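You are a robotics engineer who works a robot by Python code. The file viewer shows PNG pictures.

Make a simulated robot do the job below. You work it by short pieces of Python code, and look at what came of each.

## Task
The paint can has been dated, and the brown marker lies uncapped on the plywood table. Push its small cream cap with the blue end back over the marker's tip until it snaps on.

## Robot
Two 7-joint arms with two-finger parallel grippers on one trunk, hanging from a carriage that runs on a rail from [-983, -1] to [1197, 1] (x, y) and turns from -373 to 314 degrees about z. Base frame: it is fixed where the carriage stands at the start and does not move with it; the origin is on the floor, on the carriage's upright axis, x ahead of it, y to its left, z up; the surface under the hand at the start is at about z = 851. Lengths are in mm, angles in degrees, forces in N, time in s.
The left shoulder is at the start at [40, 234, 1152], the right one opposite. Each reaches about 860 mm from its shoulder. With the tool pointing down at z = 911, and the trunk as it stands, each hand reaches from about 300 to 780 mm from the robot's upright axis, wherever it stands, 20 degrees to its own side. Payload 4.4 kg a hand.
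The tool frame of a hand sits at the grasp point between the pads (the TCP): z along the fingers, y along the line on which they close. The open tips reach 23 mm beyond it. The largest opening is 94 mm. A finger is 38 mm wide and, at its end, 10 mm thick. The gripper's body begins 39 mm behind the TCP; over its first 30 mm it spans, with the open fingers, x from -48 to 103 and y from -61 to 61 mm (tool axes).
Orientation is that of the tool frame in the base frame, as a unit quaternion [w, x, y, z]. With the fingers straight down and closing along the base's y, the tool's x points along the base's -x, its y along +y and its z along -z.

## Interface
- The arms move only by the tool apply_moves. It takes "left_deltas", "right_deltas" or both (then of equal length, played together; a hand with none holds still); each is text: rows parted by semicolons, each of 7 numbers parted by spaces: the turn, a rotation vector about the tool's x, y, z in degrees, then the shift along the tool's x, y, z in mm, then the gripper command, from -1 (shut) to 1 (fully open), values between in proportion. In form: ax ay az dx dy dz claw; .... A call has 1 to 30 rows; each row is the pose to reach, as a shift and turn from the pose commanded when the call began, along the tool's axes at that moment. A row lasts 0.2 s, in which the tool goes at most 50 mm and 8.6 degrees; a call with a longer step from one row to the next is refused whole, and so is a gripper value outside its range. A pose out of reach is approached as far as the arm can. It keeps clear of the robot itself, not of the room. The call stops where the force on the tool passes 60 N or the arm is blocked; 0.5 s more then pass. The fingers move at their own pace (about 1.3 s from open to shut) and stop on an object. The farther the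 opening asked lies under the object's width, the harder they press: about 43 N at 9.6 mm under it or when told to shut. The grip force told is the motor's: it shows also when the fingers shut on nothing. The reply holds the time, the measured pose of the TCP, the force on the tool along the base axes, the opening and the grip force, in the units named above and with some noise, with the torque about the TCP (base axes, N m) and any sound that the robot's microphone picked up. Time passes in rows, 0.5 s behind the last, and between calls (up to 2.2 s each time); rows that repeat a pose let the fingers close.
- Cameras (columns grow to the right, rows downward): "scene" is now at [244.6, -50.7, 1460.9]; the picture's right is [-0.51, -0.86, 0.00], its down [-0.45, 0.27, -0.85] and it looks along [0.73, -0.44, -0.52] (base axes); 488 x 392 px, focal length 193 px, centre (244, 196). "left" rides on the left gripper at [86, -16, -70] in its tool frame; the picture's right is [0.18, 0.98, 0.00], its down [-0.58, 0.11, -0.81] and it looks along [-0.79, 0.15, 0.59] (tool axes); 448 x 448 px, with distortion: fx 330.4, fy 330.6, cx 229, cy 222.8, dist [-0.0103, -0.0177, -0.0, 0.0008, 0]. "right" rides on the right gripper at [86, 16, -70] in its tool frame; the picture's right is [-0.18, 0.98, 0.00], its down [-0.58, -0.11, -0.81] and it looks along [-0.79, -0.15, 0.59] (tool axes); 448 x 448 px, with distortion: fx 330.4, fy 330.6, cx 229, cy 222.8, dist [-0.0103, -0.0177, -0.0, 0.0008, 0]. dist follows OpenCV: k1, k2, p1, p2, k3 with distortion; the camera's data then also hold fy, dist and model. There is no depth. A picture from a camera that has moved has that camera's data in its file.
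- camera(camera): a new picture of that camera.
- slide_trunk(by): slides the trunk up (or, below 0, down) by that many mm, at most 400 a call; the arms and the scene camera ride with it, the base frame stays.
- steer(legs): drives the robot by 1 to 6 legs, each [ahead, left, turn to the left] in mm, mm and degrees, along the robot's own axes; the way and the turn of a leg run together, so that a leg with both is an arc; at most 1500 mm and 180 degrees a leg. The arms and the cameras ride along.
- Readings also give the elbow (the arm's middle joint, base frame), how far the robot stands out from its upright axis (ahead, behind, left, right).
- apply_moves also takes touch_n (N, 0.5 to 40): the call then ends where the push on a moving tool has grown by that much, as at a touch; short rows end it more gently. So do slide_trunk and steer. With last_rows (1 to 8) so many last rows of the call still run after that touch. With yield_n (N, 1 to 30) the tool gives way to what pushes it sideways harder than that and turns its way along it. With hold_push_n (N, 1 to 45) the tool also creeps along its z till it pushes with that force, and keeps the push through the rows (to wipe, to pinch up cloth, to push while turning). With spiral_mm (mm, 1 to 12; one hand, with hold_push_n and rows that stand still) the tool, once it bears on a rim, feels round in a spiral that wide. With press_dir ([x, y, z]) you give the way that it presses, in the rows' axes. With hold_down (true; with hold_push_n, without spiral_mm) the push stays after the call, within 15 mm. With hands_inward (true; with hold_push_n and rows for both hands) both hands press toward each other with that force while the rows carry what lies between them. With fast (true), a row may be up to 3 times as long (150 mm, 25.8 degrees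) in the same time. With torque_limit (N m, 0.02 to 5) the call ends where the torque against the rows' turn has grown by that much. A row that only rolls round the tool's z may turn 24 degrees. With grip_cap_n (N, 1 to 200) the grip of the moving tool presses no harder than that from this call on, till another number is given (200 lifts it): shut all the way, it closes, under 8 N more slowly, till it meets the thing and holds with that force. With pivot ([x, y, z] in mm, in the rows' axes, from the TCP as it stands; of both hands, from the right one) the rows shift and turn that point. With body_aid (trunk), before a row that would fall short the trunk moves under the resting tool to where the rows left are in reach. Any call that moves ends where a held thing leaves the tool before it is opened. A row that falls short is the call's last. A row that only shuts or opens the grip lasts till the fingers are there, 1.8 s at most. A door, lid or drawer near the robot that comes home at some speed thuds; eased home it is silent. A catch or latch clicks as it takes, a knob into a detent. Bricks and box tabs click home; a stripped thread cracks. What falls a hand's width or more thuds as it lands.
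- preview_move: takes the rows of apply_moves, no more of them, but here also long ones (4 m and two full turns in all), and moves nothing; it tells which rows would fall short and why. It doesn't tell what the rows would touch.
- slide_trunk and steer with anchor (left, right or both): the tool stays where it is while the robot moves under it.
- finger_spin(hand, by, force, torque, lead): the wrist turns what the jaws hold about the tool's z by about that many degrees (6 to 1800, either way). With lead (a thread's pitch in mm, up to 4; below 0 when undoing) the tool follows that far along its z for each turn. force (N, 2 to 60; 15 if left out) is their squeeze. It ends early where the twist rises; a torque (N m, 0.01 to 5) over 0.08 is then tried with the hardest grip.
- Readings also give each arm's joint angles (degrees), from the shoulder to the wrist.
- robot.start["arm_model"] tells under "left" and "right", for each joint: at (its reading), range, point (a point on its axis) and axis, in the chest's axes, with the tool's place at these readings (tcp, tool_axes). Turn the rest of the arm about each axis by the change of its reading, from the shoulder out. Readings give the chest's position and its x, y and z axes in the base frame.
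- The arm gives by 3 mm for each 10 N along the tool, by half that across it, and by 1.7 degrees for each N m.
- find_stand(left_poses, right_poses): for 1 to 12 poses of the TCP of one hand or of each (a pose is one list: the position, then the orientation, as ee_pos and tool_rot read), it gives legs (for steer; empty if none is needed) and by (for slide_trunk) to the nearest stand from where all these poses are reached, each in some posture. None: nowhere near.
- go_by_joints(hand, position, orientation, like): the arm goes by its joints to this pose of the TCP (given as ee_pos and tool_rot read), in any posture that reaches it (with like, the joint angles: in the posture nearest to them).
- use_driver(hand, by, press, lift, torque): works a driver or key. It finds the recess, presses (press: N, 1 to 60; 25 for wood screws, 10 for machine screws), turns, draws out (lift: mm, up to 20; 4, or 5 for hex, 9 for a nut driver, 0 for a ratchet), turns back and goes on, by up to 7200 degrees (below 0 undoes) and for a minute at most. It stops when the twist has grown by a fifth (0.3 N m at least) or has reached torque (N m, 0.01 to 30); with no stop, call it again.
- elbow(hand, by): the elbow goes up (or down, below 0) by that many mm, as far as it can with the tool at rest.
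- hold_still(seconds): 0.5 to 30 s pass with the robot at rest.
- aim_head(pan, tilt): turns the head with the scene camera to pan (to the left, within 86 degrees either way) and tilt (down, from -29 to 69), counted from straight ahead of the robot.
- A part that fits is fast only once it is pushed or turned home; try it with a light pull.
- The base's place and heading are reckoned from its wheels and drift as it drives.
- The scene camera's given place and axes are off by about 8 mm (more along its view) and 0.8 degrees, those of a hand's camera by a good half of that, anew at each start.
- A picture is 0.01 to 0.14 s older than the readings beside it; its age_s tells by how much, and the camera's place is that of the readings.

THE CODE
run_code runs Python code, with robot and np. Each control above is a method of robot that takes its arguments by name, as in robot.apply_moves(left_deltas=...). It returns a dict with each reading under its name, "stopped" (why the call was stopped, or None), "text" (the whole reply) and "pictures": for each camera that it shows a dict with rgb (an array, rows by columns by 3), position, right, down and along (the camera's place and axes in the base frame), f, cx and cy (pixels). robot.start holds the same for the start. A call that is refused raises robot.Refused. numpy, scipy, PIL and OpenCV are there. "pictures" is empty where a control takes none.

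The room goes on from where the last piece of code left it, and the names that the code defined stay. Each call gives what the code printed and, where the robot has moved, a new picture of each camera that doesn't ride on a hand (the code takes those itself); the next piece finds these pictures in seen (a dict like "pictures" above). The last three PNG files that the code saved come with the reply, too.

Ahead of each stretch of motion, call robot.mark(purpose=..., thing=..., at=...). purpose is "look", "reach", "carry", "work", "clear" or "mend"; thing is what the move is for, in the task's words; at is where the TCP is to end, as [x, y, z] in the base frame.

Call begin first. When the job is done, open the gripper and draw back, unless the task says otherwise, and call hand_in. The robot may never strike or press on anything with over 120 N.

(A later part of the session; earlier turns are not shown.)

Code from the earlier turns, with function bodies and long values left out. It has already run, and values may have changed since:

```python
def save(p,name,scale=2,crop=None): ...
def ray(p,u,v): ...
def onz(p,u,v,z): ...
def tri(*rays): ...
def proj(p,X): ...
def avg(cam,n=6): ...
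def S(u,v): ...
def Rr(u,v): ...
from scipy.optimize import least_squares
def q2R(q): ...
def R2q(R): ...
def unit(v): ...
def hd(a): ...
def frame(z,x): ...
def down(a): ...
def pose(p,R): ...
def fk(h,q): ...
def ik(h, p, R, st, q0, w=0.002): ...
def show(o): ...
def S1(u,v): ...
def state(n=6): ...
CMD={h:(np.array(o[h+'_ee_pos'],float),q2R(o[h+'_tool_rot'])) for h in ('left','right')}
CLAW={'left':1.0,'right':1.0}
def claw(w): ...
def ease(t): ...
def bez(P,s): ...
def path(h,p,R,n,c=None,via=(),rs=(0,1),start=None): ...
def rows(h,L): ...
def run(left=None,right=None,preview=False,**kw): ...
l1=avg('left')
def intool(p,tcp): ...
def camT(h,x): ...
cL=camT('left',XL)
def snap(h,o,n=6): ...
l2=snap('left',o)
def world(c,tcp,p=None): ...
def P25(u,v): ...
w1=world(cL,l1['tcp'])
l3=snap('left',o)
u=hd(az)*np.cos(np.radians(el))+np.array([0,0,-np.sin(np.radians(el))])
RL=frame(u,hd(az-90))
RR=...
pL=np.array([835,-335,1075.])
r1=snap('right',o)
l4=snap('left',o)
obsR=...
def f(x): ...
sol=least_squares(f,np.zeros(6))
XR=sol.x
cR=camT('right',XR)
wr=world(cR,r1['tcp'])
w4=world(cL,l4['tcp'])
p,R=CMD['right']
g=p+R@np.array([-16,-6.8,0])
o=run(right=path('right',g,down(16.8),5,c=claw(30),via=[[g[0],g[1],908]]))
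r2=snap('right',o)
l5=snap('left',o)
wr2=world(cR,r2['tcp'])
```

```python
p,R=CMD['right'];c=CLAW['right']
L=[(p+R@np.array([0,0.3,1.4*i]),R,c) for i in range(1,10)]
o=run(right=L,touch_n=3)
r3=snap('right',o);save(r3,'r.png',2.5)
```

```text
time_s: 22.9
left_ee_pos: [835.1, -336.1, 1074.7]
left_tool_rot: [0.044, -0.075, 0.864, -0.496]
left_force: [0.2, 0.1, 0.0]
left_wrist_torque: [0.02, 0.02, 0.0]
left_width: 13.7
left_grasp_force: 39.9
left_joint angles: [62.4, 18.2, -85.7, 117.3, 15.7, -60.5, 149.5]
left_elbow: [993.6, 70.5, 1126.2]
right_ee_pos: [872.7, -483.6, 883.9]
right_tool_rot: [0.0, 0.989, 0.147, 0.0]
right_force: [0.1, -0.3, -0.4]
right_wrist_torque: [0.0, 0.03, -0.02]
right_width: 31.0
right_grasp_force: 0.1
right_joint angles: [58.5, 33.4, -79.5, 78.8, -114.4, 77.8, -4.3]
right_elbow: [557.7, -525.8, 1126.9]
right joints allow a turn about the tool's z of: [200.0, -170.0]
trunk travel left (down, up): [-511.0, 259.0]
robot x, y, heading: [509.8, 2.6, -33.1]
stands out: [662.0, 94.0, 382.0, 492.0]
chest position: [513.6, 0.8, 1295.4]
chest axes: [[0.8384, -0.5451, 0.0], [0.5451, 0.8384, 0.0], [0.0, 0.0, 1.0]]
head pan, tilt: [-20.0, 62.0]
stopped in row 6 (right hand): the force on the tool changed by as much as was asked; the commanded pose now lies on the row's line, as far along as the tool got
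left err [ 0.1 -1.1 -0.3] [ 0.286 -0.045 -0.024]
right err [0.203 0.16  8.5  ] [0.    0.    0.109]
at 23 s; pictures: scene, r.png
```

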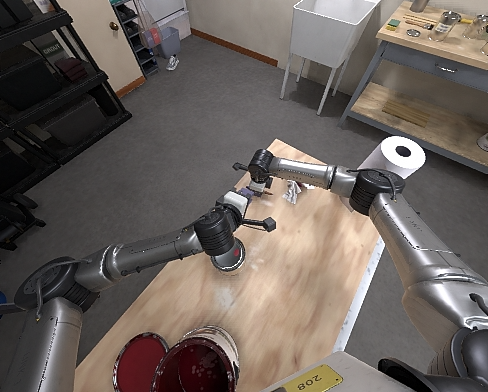

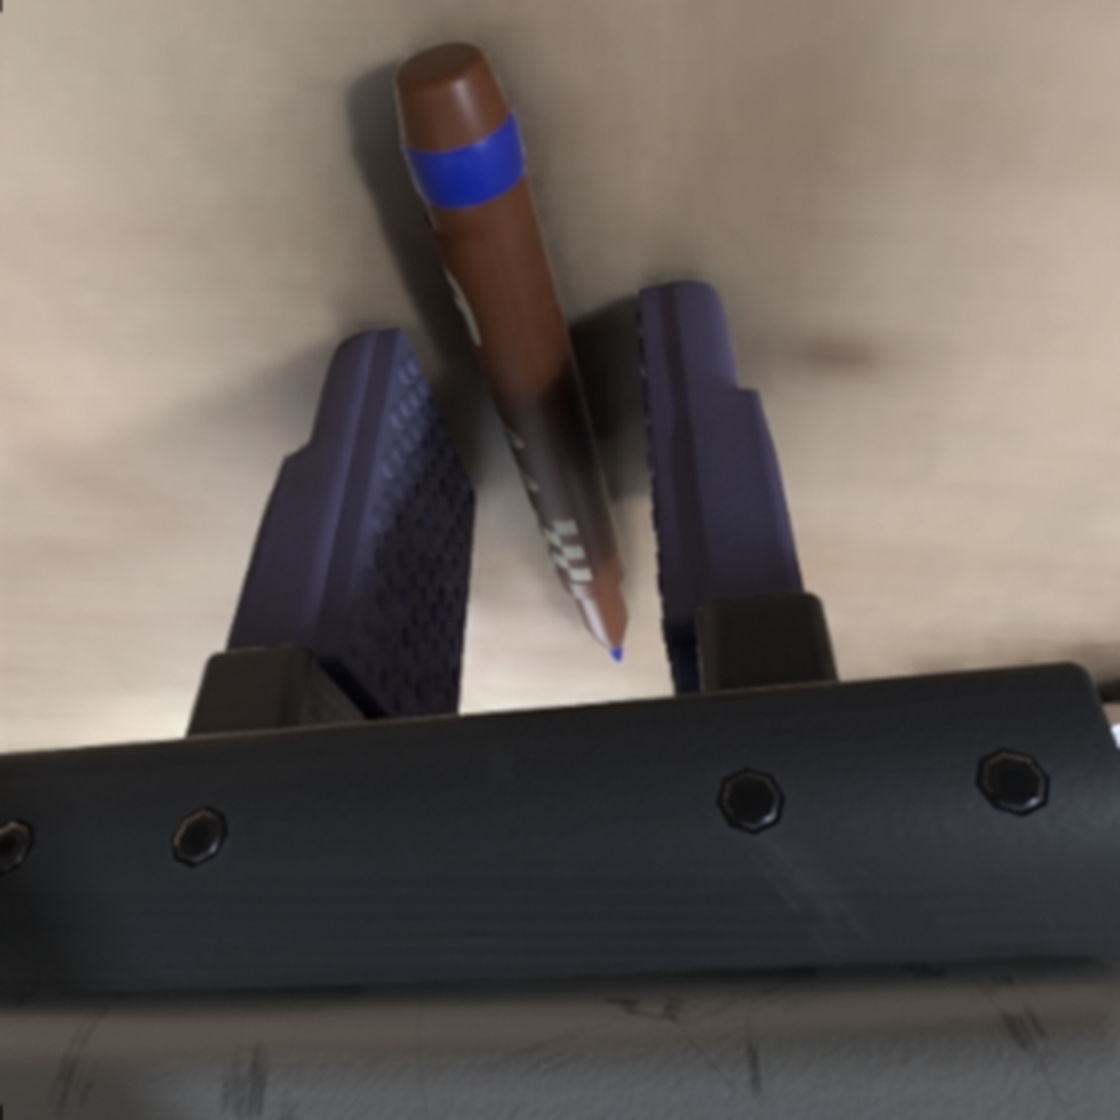

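```python
p=np.array([872.5,-483.6,883.9]);R=CMD['right'][1];CMD['right']=(p,R)
p2=p+[0,0,0.4];GRASP=(p2.copy(),R.copy())
robot.mark(purpose='reach',thing='brown marker',at=p2.tolist())
o=run(right=[(p2,R,claw(22)),(p2,R,claw(15)),(p2,R,-1)])
r4=snap('right',o);save(r4,'r.png',2.5)
```

```text
time_s: 24.5
left_ee_pos: [835.1, -336.1, 1074.8]
left_tool_rot: [0.044, -0.075, 0.864, -0.496]
left_force: [0.0, -0.2, 0.1]
left_mean force: [-0.19, 0.05, 0.05]
left_wrist_torque: [0.0, 0.01, 0.0]
left_width: 13.7
left_grasp_force: 39.3
left_joint angles: [62.4, 18.2, -85.7, 117.3, 15.7, -60.5, 149.5]
left_elbow: [993.6, 70.5, 1126.2]
right_ee_pos: [874.0, -484.6, 884.0]
right_tool_rot: [0.0, 0.989, 0.147, 0.0]
right_force: [0.0, 0.2, 0.1]
right_mean force: [-0.15, 0.0, 0.18]
right_wrist_torque: [0.0, -0.01, 0.01]
right_width: 10.5
right_grasp_force: 43.2
right_joint angles: [58.5, 33.5, -79.5, 78.9, -114.3, 77.9, -4.3]
right_elbow: [559.1, -521.6, 1125.4]
right joints allow a turn about the tool's z of: [200.0, -170.0]
trunk travel left (down, up): [-511.0, 259.0]
robot x, y, heading: [509.8, 2.6, -33.1]
stands out: [662.0, 94.0, 382.0, 492.0]
chest position: [513.6, 0.8, 1295.4]
chest axes: [[0.8384, -0.5451, 0.0], [0.5451, 0.8384, 0.0], [0.0, 0.0, 1.0]]
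head pan, tilt: [-20.0, 62.0]
left err [ 0.1 -1.1 -0.2] [ 0.286 -0.045 -0.024]
right err [ 1.5 -1.  -0.3] [0.    0.    0.109]
at 25 s; pictures: scene, r.png
```

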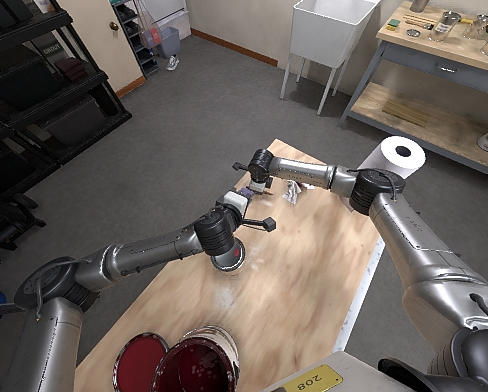

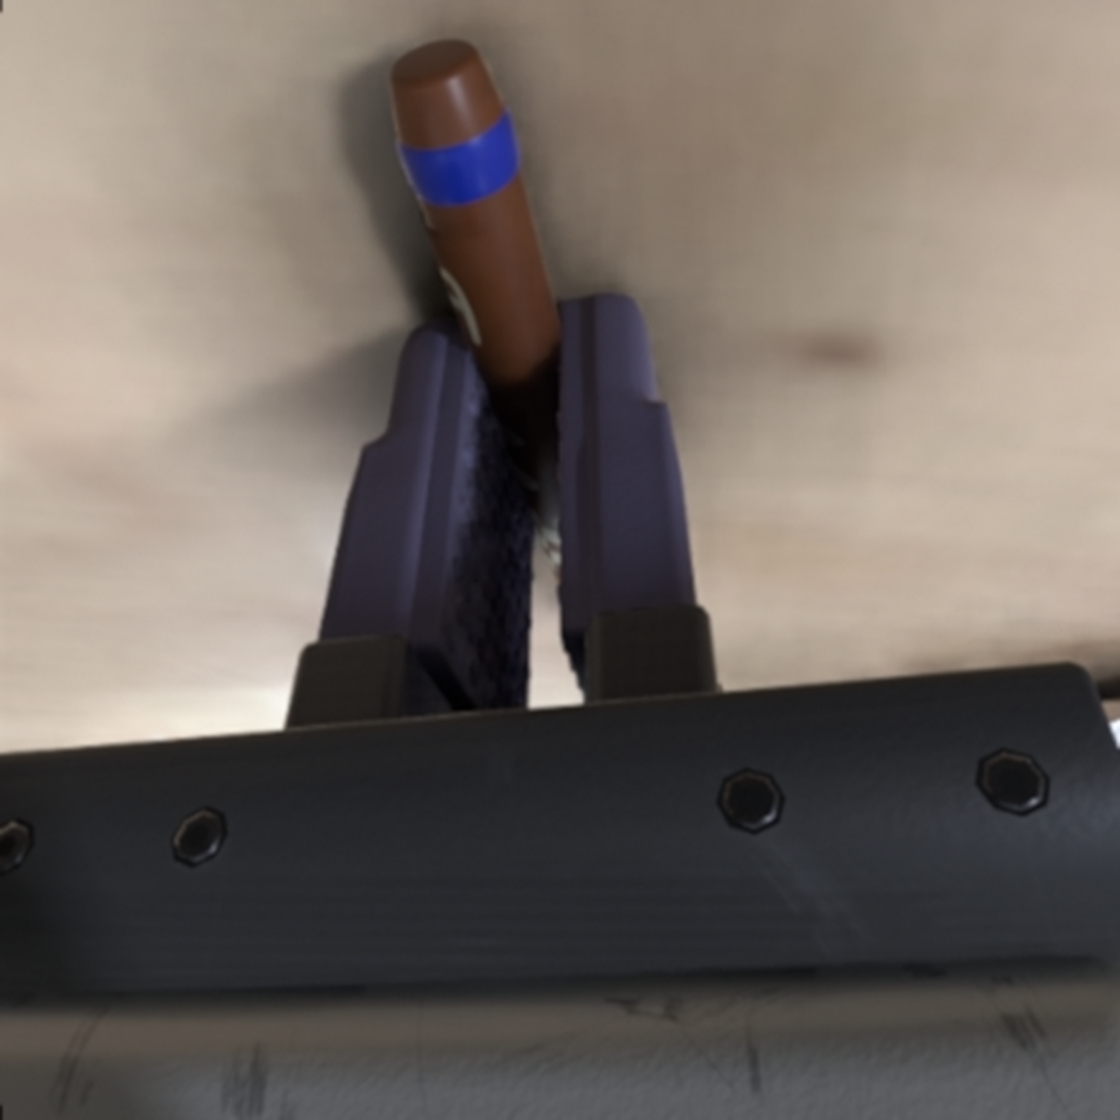

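```python
print([onz(cL,*P25(558,355),z) for z in (30,32,34)],onz(cR,*P25(618,662),17),onz(cR,*P25(595,588),17))
mouthL=np.array([4.0,0,32]);tipR=np.array([-72,0,17.])
mouth=pL+RL@mouthL
pR=mouth+u*35-RR@tipR;print(pR)
p0=CMD['right'][0]
Rp=path('right',pR,RR,22,via=[p0+[0,0,90],pR+u*25],rs=(0.12,1))
o_=run(right=Rp,preview=True)
if 'every row' in o_['text']:
    robot.mark(purpose='carry',thing='brown marker',at=pR.tolist())
    o=run(right=Rp)
    r5=snap('right',o);save(r5,'r.png',2.5);l6=snap('left',o);save(l6,'l.png',2.5)
```

```text
[array([ 6.007, -0.704, 30.   ]), array([ 4.354, -0.438, 32.   ]), array([ 2.7  , -0.173, 34.   ])] [-71.599   0.568  17.   ] [-42.057   0.366  17.   ]
[ 853.44  -462.614 1020.222]
every row is in reach
time_s: 29.3
left_ee_pos: [835.3, -336.0, 1074.8]
left_tool_rot: [0.044, -0.075, 0.864, -0.496]
left_force: [0.7, -0.3, 0.6]
left_wrist_torque: [0.01, 0.0, -0.03]
left_width: 13.7
left_grasp_force: 39.2
left_joint angles: [62.4, 18.2, -85.7, 117.3, 15.7, -60.5, 149.5]
left_elbow: [993.6, 70.5, 1126.2]
right_ee_pos: [853.6, -462.6, 1020.3]
right_tool_rot: [-0.165, 0.74, -0.621, -0.197]
right_force: [0.0, -0.4, 0.2]
right_wrist_torque: [0.04, 0.0, -0.02]
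right_width: 10.5
right_grasp_force: 43.0
right_joint angles: [60.1, 37.6, -62.8, 82.3, -84.2, 96.0, 87.9]
right_elbow: [536.7, -544.0, 1149.9]
right joints allow a turn about the tool's z of: [80.0, -260.0]
trunk travel left (down, up): [-511.0, 259.0]
robot x, y, heading: [509.9, 2.6, -33.1]
stands out: [657.0, 94.0, 383.0, 523.0]
chest position: [513.7, 0.8, 1295.4]
chest axes: [[0.8384, -0.5451, 0.0], [0.5451, 0.8384, 0.0001], [-0.0001, 0.0, 1.0]]
head pan, tilt: [-20.0, 62.0]
left err [ 0.3 -1.  -0.2] [ 0.286 -0.045 -0.024]
right err [0.16  0.014 0.078] [-0.21  -0.009  0.001]
at 29 s; pictures: scene, r.png, l.png
```

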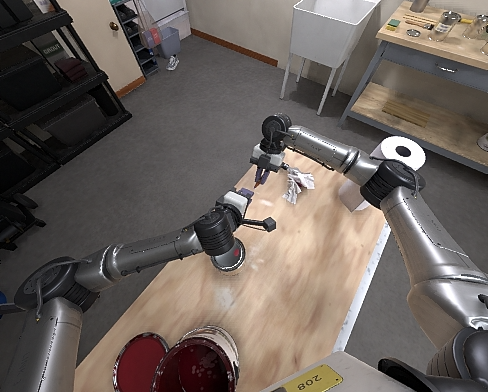

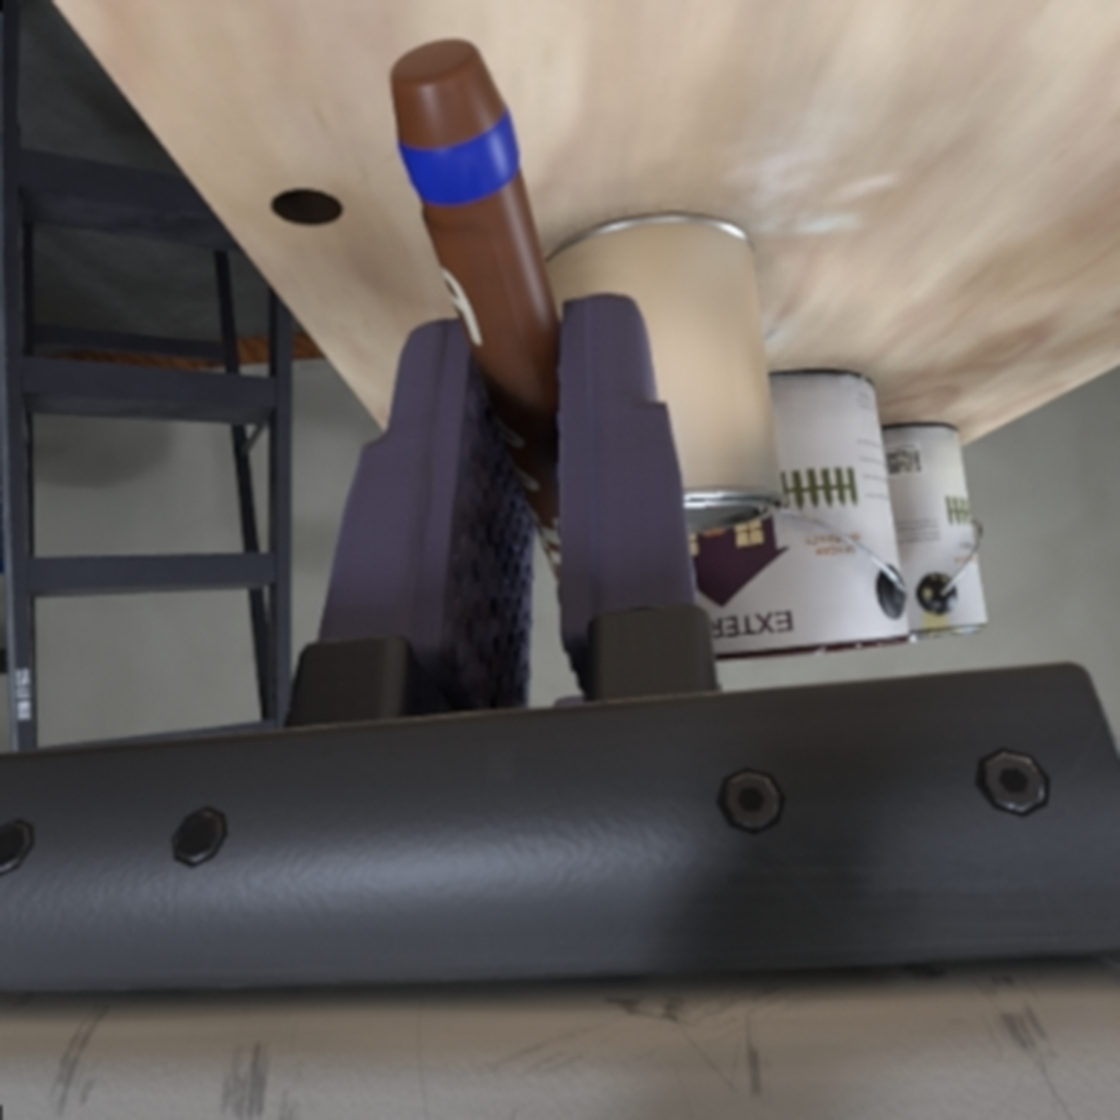

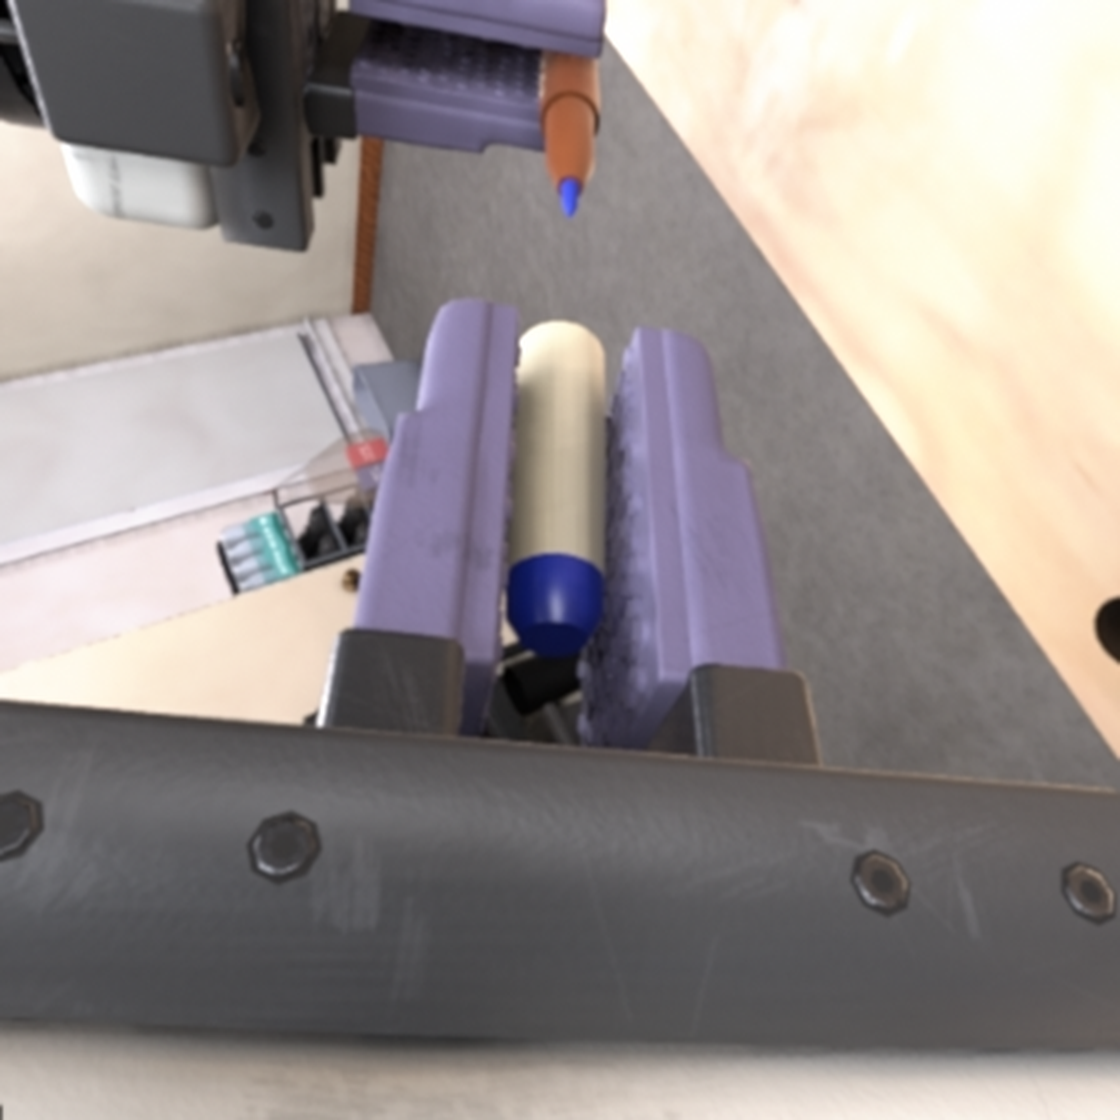

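```python
def rel(o):
    tl,Rl=np.array(o['left_ee_pos']),q2R(o['left_tool_rot']);tr,Rr_=np.array(o['right_ee_pos']),q2R(o['right_tool_rot'])
    return Rl.T@(tr-tl),Rl.T@Rr_
t,R=rel(l6['o']);print(t,R)
feats={'tip':[-71.6,0.3,17],'shoulder':[-42,0.3,17],'near finger tip corner':[-18.75,6.75,22.5],'far finger tip corner':[-18.75,-6.75,22.5]}
for k,X in feats.items(): print(k,t+R@np.array(X),(proj(cL,t+R@np.array(X))+.5-[115,0])*8)
save(l6,'a.png',8,(115,0,265,160))
print('left only band',tri(ray(w4,*P25(823,168)),ray(w1,*P25(107,281))))
# pad's rear corner from own cameras
def onx(c,u_,v,x):
    o_,d=ray(c,u_,v);return o_+d*(x-o_[0])/d[0]
print(onx(cL,100+108/5-.5,100+778/5-.5,18.75),onx(cL,100+1156/5-.5,100+885/5-.5,18.75))
print([np.round(intool(p,p['tcp'])['position'],1) for p in (l1,l2,l3,l4,l5,l6)],[np.round(intool(p,p['tcp'])['position'],1) for p in (r1,r2,r3,r4,r5)])
q=dict(r1);q['rgb']=np.clip(255*(r1['rgb']/255)**0.5,0,255);save(q,'b.png',4,(40,100,370,320))
```

```text
[  3.997 -17.394 137.892] [[ 0.001  1.     0.002]
 [-0.008 -0.002  1.   ]
 [ 1.    -0.001  0.008]]
tip [ 4.284  0.207 66.437] [884.505 726.768]
shoulder [ 4.304 -0.042 96.036] [884.476 455.21 ]
near finger tip corner [ 10.781   5.249 119.327] [984.42  196.241]
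far finger tip corner [ -2.719   5.276 119.336] [944.36  399.051]
left only band (array([ 916.738, -471.714,  863.249]), [0.6, 0.6])
[ 18.75  -25.32  -28.898] [ 18.75   24.696 -29.381]
[array([ 84.2, -14.6, -70.9]), array([ 84.9, -16.4, -70.6]), array([ 86.2, -15.7, -72.9]), array([ 84.5, -16.3, -70.8]), array([ 84.5, -16.3, -70.8]), array([ 84.6, -16.2, -70.8])] [array([ 87.3,  16.3, -69.1]), array([ 85.7,  15.4, -69.9]), array([ 86.9,  15.7, -69.5]), array([ 84.6,  14.2, -69.4]), array([ 86.4,  15.3, -69.3])]
at 29 s; pictures: a.png, b.png
```

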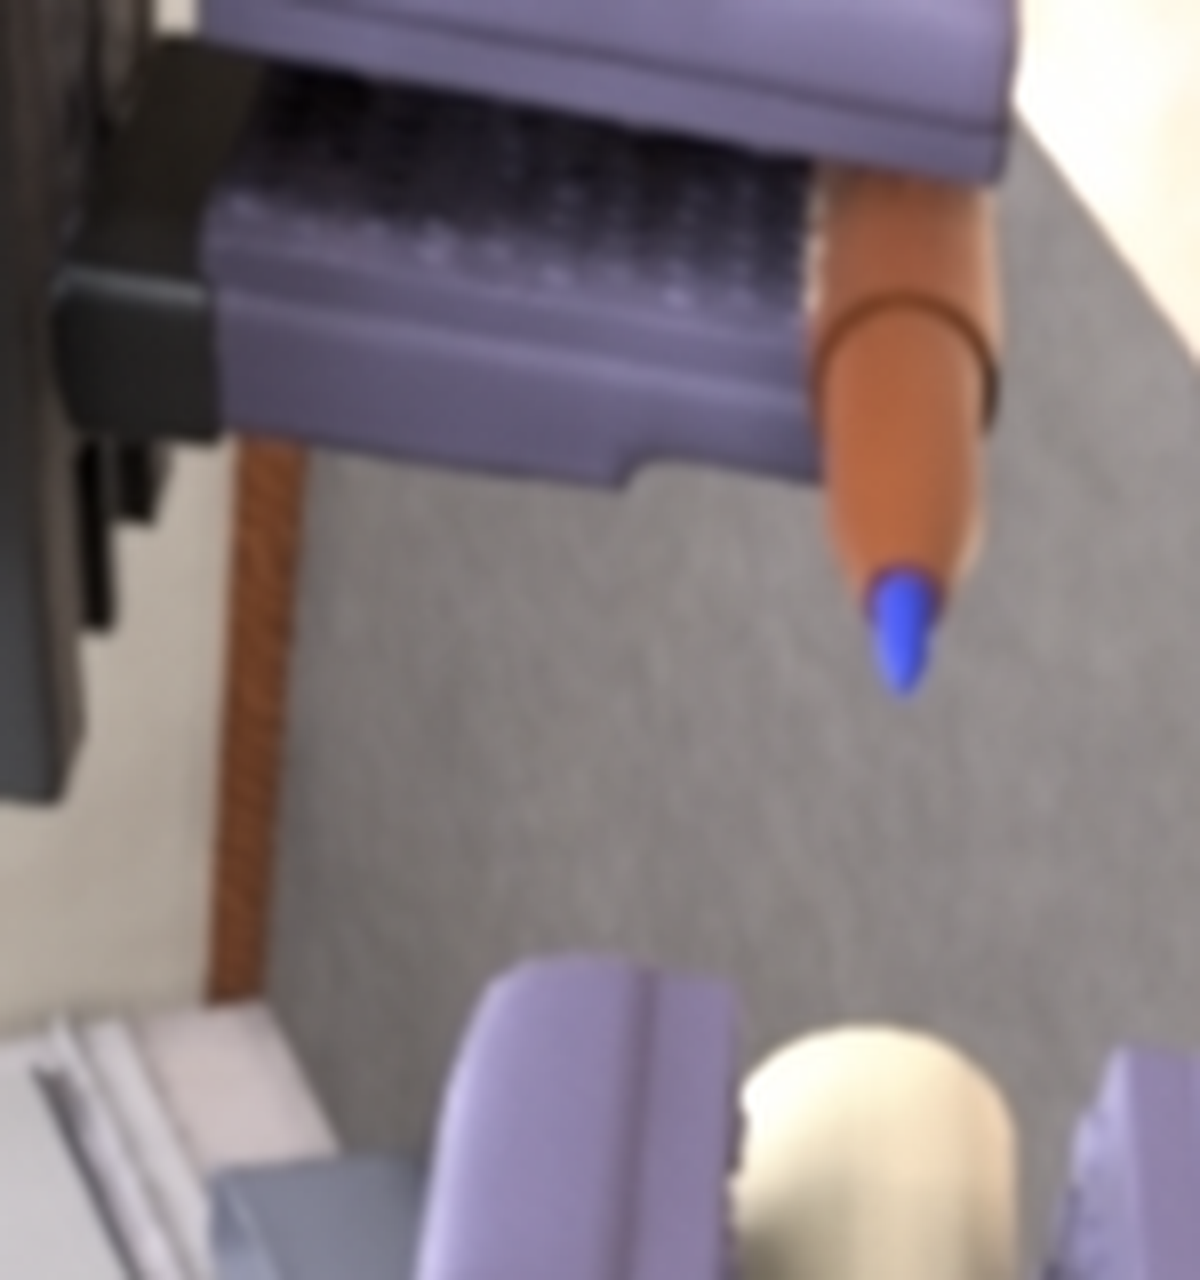

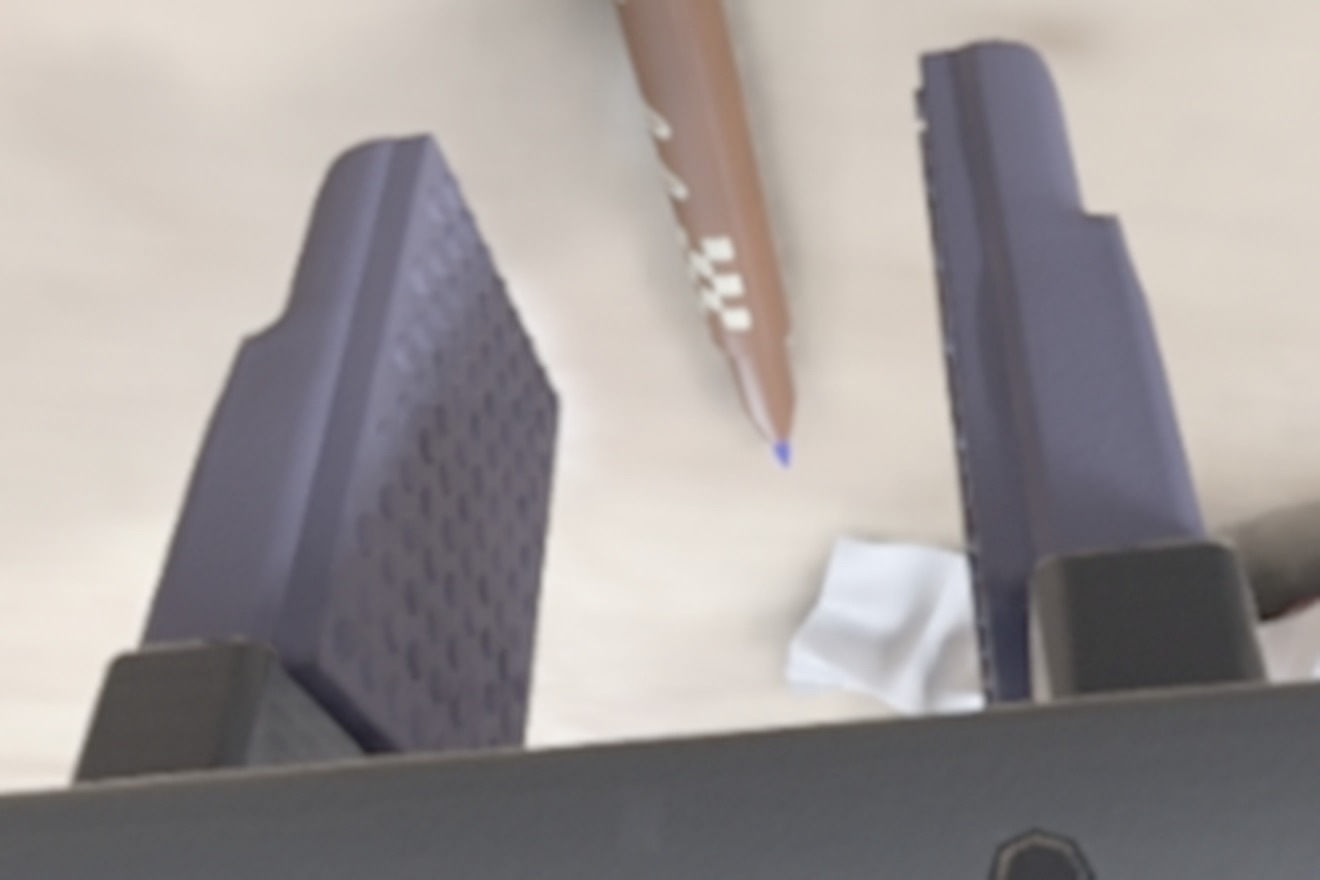

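```python
def A8(u_,v): return (115+u_/8-.5,v/8-.5)
obs=[([-18.75,6.75,22.5],A8(1000,183)),([-18.75,6.75,-29.2],A8(200,32)),([-18.75,-6.75,-29.2],A8(205,230))]
sol=least_squares(lambda d:np.concatenate([proj(cL,t+d+R@np.array(X))-q for X,q in obs]),np.zeros(3));print('pnp',sol.x,sol.fun)
for x in (3,4.5,6): print(x,'tip',onx(cL,*A8(904,695),x),'sh',onx(cL,*A8(904,388),x),'mouth',onx(cL,*A8(872,1140),x),'top',onx(cL,*P25(553.5,638),x))
p,RLc=CMD['left'];p2=p+RLc@np.array([0.5,1.2,34])
robot.mark(purpose='carry',thing='cream cap with the blue end',at=p2.tolist())
o=run(left=path('left',p2,RLc,6))
l7=snap('left',o);save(l7,'l.png',6,(130,0,320,190))
```

```text
pnp [0.113 0.906 2.828] [-0.309 -0.58   0.222 -0.93   0.084  1.571]
3 tip [ 3.     1.521 72.053] sh [  3.      1.387 107.775] mouth [ 3.     0.094 33.417] top [  3.     -0.152 -16.761]
4.5 tip [ 4.5    1.248 69.543] sh [  4.5     1.117 104.62 ] mouth [ 4.5   -0.152 31.606] top [  4.5    -0.395 -17.664]
6 tip [ 6.     0.975 67.034] sh [  6.      0.846 101.465] mouth [ 6.    -0.399 29.796] top [  6.     -0.637 -18.568]
time_s: 30.8
left_ee_pos: [839.0, -363.5, 1056.3]
left_tool_rot: [0.044, -0.075, 0.864, -0.496]
left_force: [-0.5, -0.6, -0.6]
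left_wrist_torque: [-0.01, 0.01, 0.02]
left_width: 13.7
left_grasp_force: 39.4
left_joint angles: [61.1, 15.0, -85.8, 110.5, 14.9, -57.0, 148.2]
left_elbow: [983.9, 54.2, 1120.1]
right_ee_pos: [853.5, -462.6, 1020.1]
right_tool_rot: [-0.165, 0.74, -0.621, -0.197]
right_force: [-0.3, -0.2, -0.6]
right_wrist_torque: [-0.01, 0.01, 0.03]
right_width: 10.5
right_grasp_force: 43.2
right_joint angles: [60.1, 37.6, -62.8, 82.3, -84.2, 95.9, 87.9]
right_elbow: [536.7, -544.0, 1149.9]
left joints allow a turn about the tool's z of: [360.0, -80.0]
trunk travel left (down, up): [-511.0, 259.0]
robot x, y, heading: [509.8, 2.6, -33.1]
stands out: [656.0, 94.0, 359.0, 523.0]
chest position: [513.6, 0.8, 1295.4]
chest axes: [[0.8384, -0.5451, 0.0], [0.5451, 0.8384, 0.0], [0.0, 0.0, 1.0]]
head pan, tilt: [-20.0, 62.0]
left err [-0.516 -0.007 -0.661] [ 0.286 -0.045 -0.024]
right err [ 0.06   0.014 -0.122] [-0.21  -0.009  0.001]
at 31 s; pictures: scene, l.png
```

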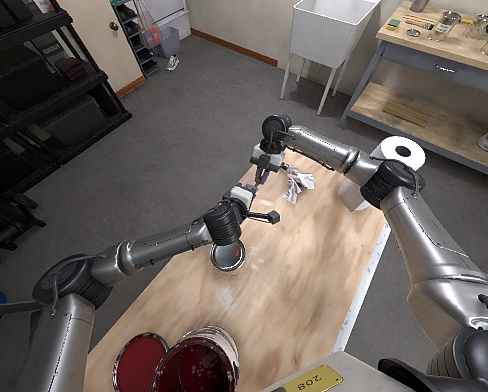

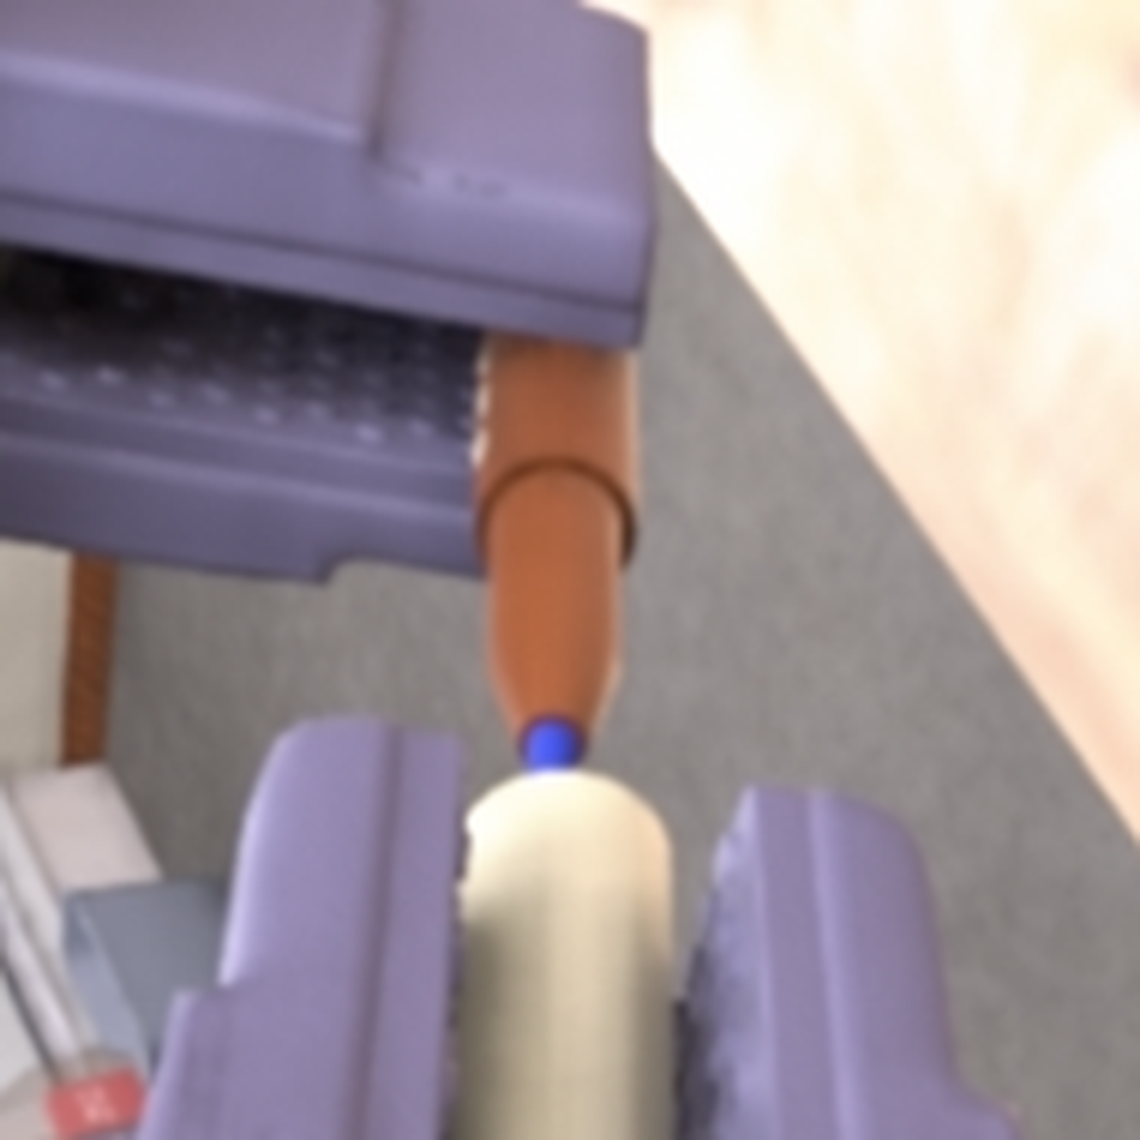

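```python
def B6(u_,v): return (130+u_/6-.5,v/6-.5)
print('sh',onx(cL,*B6(555,535),4.5))
p,RLc=CMD['left'];P_ins=p+RLc@np.array([0,-0.7,0])
L=[(P_ins+RLc@np.array([0,0,2.0*i]),RLc,-1) for i in range(1,20)]
robot.mark(purpose='work',thing='cream cap with the blue end',at=(P_ins+u*40).tolist())
o=run(left=L,touch_n=5)
print(rel(o)[0],RLc.T@np.array(o['left_force']),RLc.T@np.array(o['right_force']))
l8=snap('left',o);save(l8,'l.png',5,(130,40,320,280))
```

```text
sh [ 4.5   -1.211 66.978]
time_s: 34.9
left_ee_pos: [845.0, -393.9, 1039.3]
left_tool_rot: [0.043, -0.074, 0.864, -0.496]
left_force: [1.6, 1.2, 1.4]
left_wrist_torque: [-0.01, 0.0, 0.03]
left_width: 13.7
left_grasp_force: 39.8
left_joint angles: [60.7, 11.3, -86.2, 102.5, 14.6, -52.8, 147.2]
left_elbow: [972.1, 32.2, 1115.1]
right_ee_pos: [854.6, -463.2, 1019.2]
right_tool_rot: [-0.165, 0.74, -0.621, -0.197]
right_force: [0.4, -1.9, -2.0]
right_wrist_torque: [-0.05, -0.02, -0.01]
right_width: 10.5
right_grasp_force: 42.6
right_joint angles: [60.0, 37.6, -62.8, 82.2, -84.4, 95.9, 87.7]
right_elbow: [536.7, -544.0, 1149.9]
left joints allow a turn about the tool's z of: [360.0, -80.0]
trunk travel left (down, up): [-511.0, 259.0]
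robot x, y, heading: [509.8, 2.6, -33.1]
stands out: [657.0, 94.0, 331.0, 524.0]
chest position: [513.6, 0.8, 1296.0]
chest axes: [[0.8384, -0.5451, 0.0], [0.5451, 0.8384, 0.0], [0.0, 0.0, 1.0]]
head pan, tilt: [-20.0, 62.0]
left err [-0.292  2.347  0.733] [ 0.282 -0.003 -0.18 ]
right err [ 1.16  -0.586 -1.022] [-0.21  -0.009  0.001]
[  2.378 -17.898  70.517] [-1.784 -0.76  -1.483] [-0.064  0.762  2.681]
at 35 s; pictures: scene, l.png
```

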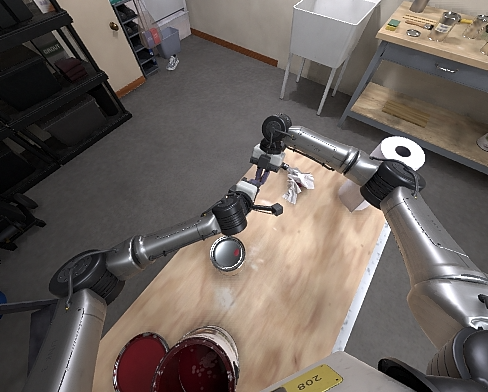

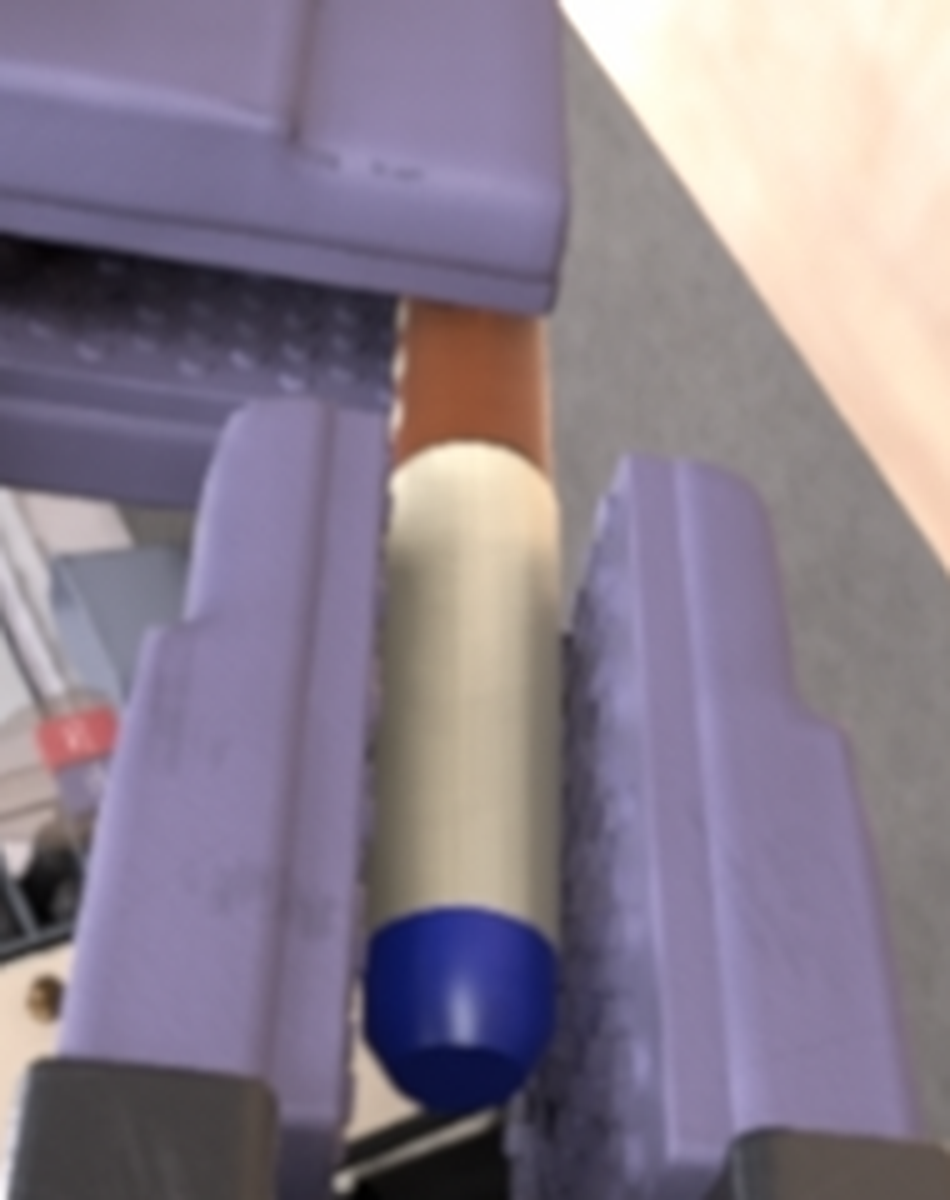

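```python
p,RLc=CMD['left'];P_pre=p.copy()
L=[(p+RLc@np.array([-0.4*min(1,i/3),0,1.0*i]),RLc,-1) for i in range(1,11)]
o=run(left=L,touch_n=25)
print(rel(o)[0],RLc.T@np.array(o['left_force']),RLc.T@np.array(o['right_force']))
l9=snap('left',o);save(l9,'l.png',5,(130,40,320,280));r9=snap('right',o);save(r9,'r.png',2.5)
```

```text
time_s: 37.1
left_ee_pos: [846.1, -400.2, 1036.0]
left_tool_rot: [0.04, -0.072, 0.863, -0.498]
left_force: [-3.3, 15.6, 6.5]
left_wrist_torque: [-0.05, 0.01, -0.07]
left_width: 13.7
left_grasp_force: 39.3
left_joint angles: [61.2, 10.7, -86.8, 101.2, 14.7, -51.7, 147.7]
left_elbow: [972.9, 31.0, 1116.5]
right_ee_pos: [853.9, -467.8, 1017.5]
right_tool_rot: [-0.163, 0.739, -0.624, -0.194]
right_force: [2.9, -13.7, -6.6]
right_wrist_torque: [-0.12, -0.05, -0.02]
right_width: 10.5
right_grasp_force: 43.3
right_joint angles: [60.1, 37.7, -62.9, 81.8, -84.7, 95.9, 87.5]
right_elbow: [537.8, -542.4, 1149.1]
left joints allow a turn about the tool's z of: [360.0, -80.0]
trunk travel left (down, up): [-511.0, 259.0]
robot x, y, heading: [509.8, 2.6, -33.1]
stands out: [658.0, 94.0, 327.0, 524.0]
chest position: [513.6, 0.7, 1295.8]
chest axes: [[0.8384, -0.5451, 0.0], [0.5451, 0.8384, -0.0001], [0.0001, 0.0001, 1.0]]
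head pan, tilt: [-20.0, 62.0]
heard: snap
left err [-1.09   4.506  2.433] [ 0.011  0.157 -0.55 ]
right err [ 0.46  -5.186 -2.722] [-0.642 -0.042 -0.336]
[  3.355 -17.997  68.101] [  0.541   2.339 -17.051] [-0.477 -1.282 15.42 ]
at 37 s; pictures: scene, l.png, r.png
```

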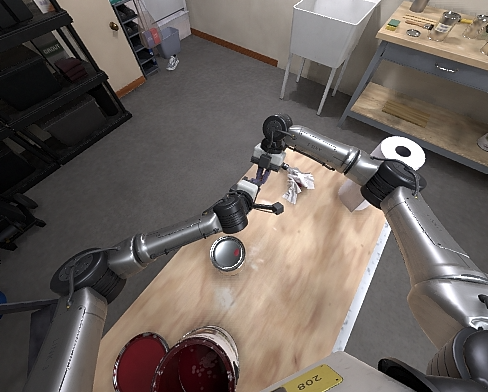

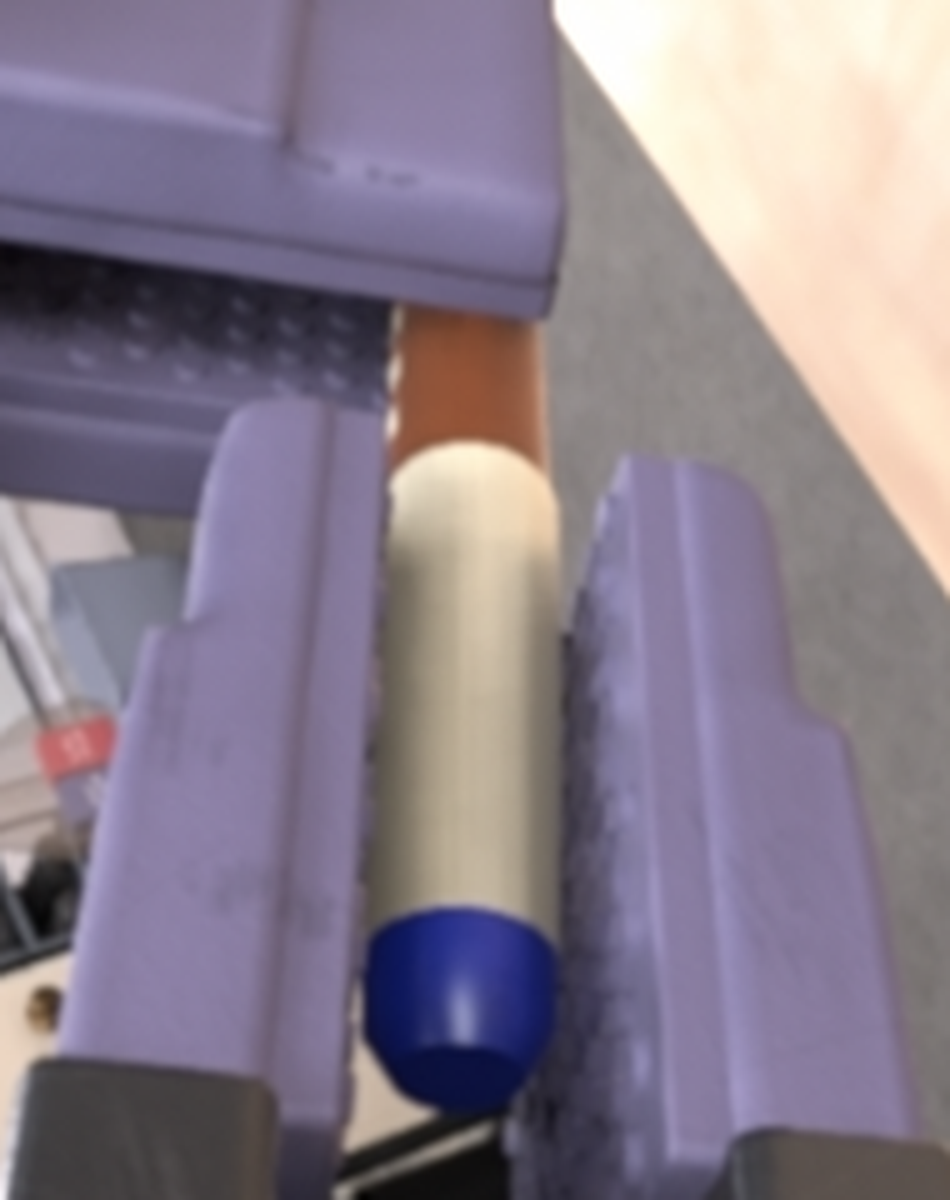

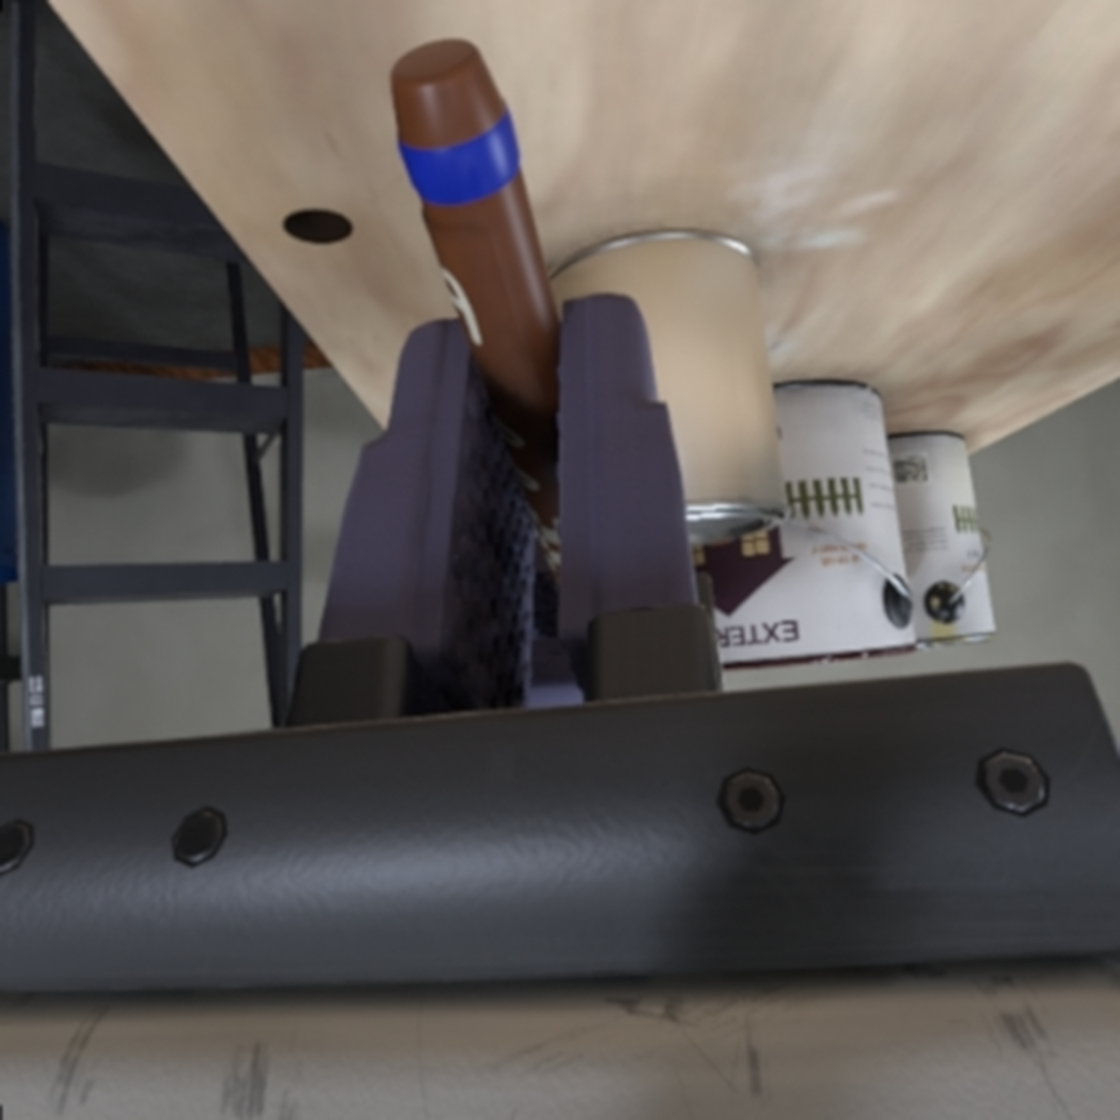

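```python
p,RLc=CMD['left']
L=[(p-u*d,RLc,-1) for d in (3,7,10,12,13,13,13,13)]
robot.mark(purpose='work',thing='cream cap with the blue end',at=L[-1][0].tolist())
o=run(left=L)
print(rel(o)[0],RLc.T@np.array(o['left_mean force']),RLc.T@np.array(o['right_mean force']))
l10=snap('left',o);save(l10,'l.png',5,(130,40,320,280))
```

```text
time_s: 38.8
left_ee_pos: [844.6, -394.8, 1038.7]
left_tool_rot: [0.044, -0.074, 0.864, -0.496]
left_force: [1.2, -2.0, -2.4]
left_mean force: [0.75, -1.65, -2.37]
left_wrist_torque: [-0.01, -0.03, 0.02]
left_width: 13.7
left_grasp_force: 39.4
left_joint angles: [61.0, 11.4, -86.5, 102.6, 14.6, -52.8, 147.7]
left_elbow: [973.9, 32.9, 1114.8]
right_ee_pos: [854.0, -462.0, 1018.6]
right_tool_rot: [-0.168, 0.74, -0.621, -0.199]
right_force: [-0.4, 2.0, 1.8]
right_mean force: [-0.7, 1.84, 2.39]
right_wrist_torque: [0.14, 0.01, 0.03]
right_width: 10.5
right_grasp_force: 43.2
right_joint angles: [60.0, 37.6, -62.7, 82.3, -84.0, 96.0, 87.8]
right_elbow: [541.8, -542.1, 1147.0]
left joints allow a turn about the tool's z of: [360.0, -80.0]
trunk travel left (down, up): [-511.0, 259.0]
robot x, y, heading: [509.8, 2.6, -33.1]
stands out: [656.0, 94.0, 331.0, 523.0]
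chest position: [513.6, 0.8, 1295.8]
chest axes: [[0.8384, -0.5451, 0.0], [0.5451, 0.8384, 0.0], [0.0, 0.0, 1.0]]
head pan, tilt: [-20.0, 62.0]
left err [-0.635 -1.181 -1.367] [ 0.291 -0.102 -0.123]
right err [ 0.56   0.614 -1.622] [ 0.187 -0.053 -0.029]
[  2.319 -16.829  68.699] [-0.452  1.175  2.705] [ 0.37  -1.103 -2.87 ]
at 39 s; pictures: scene, l.png
```

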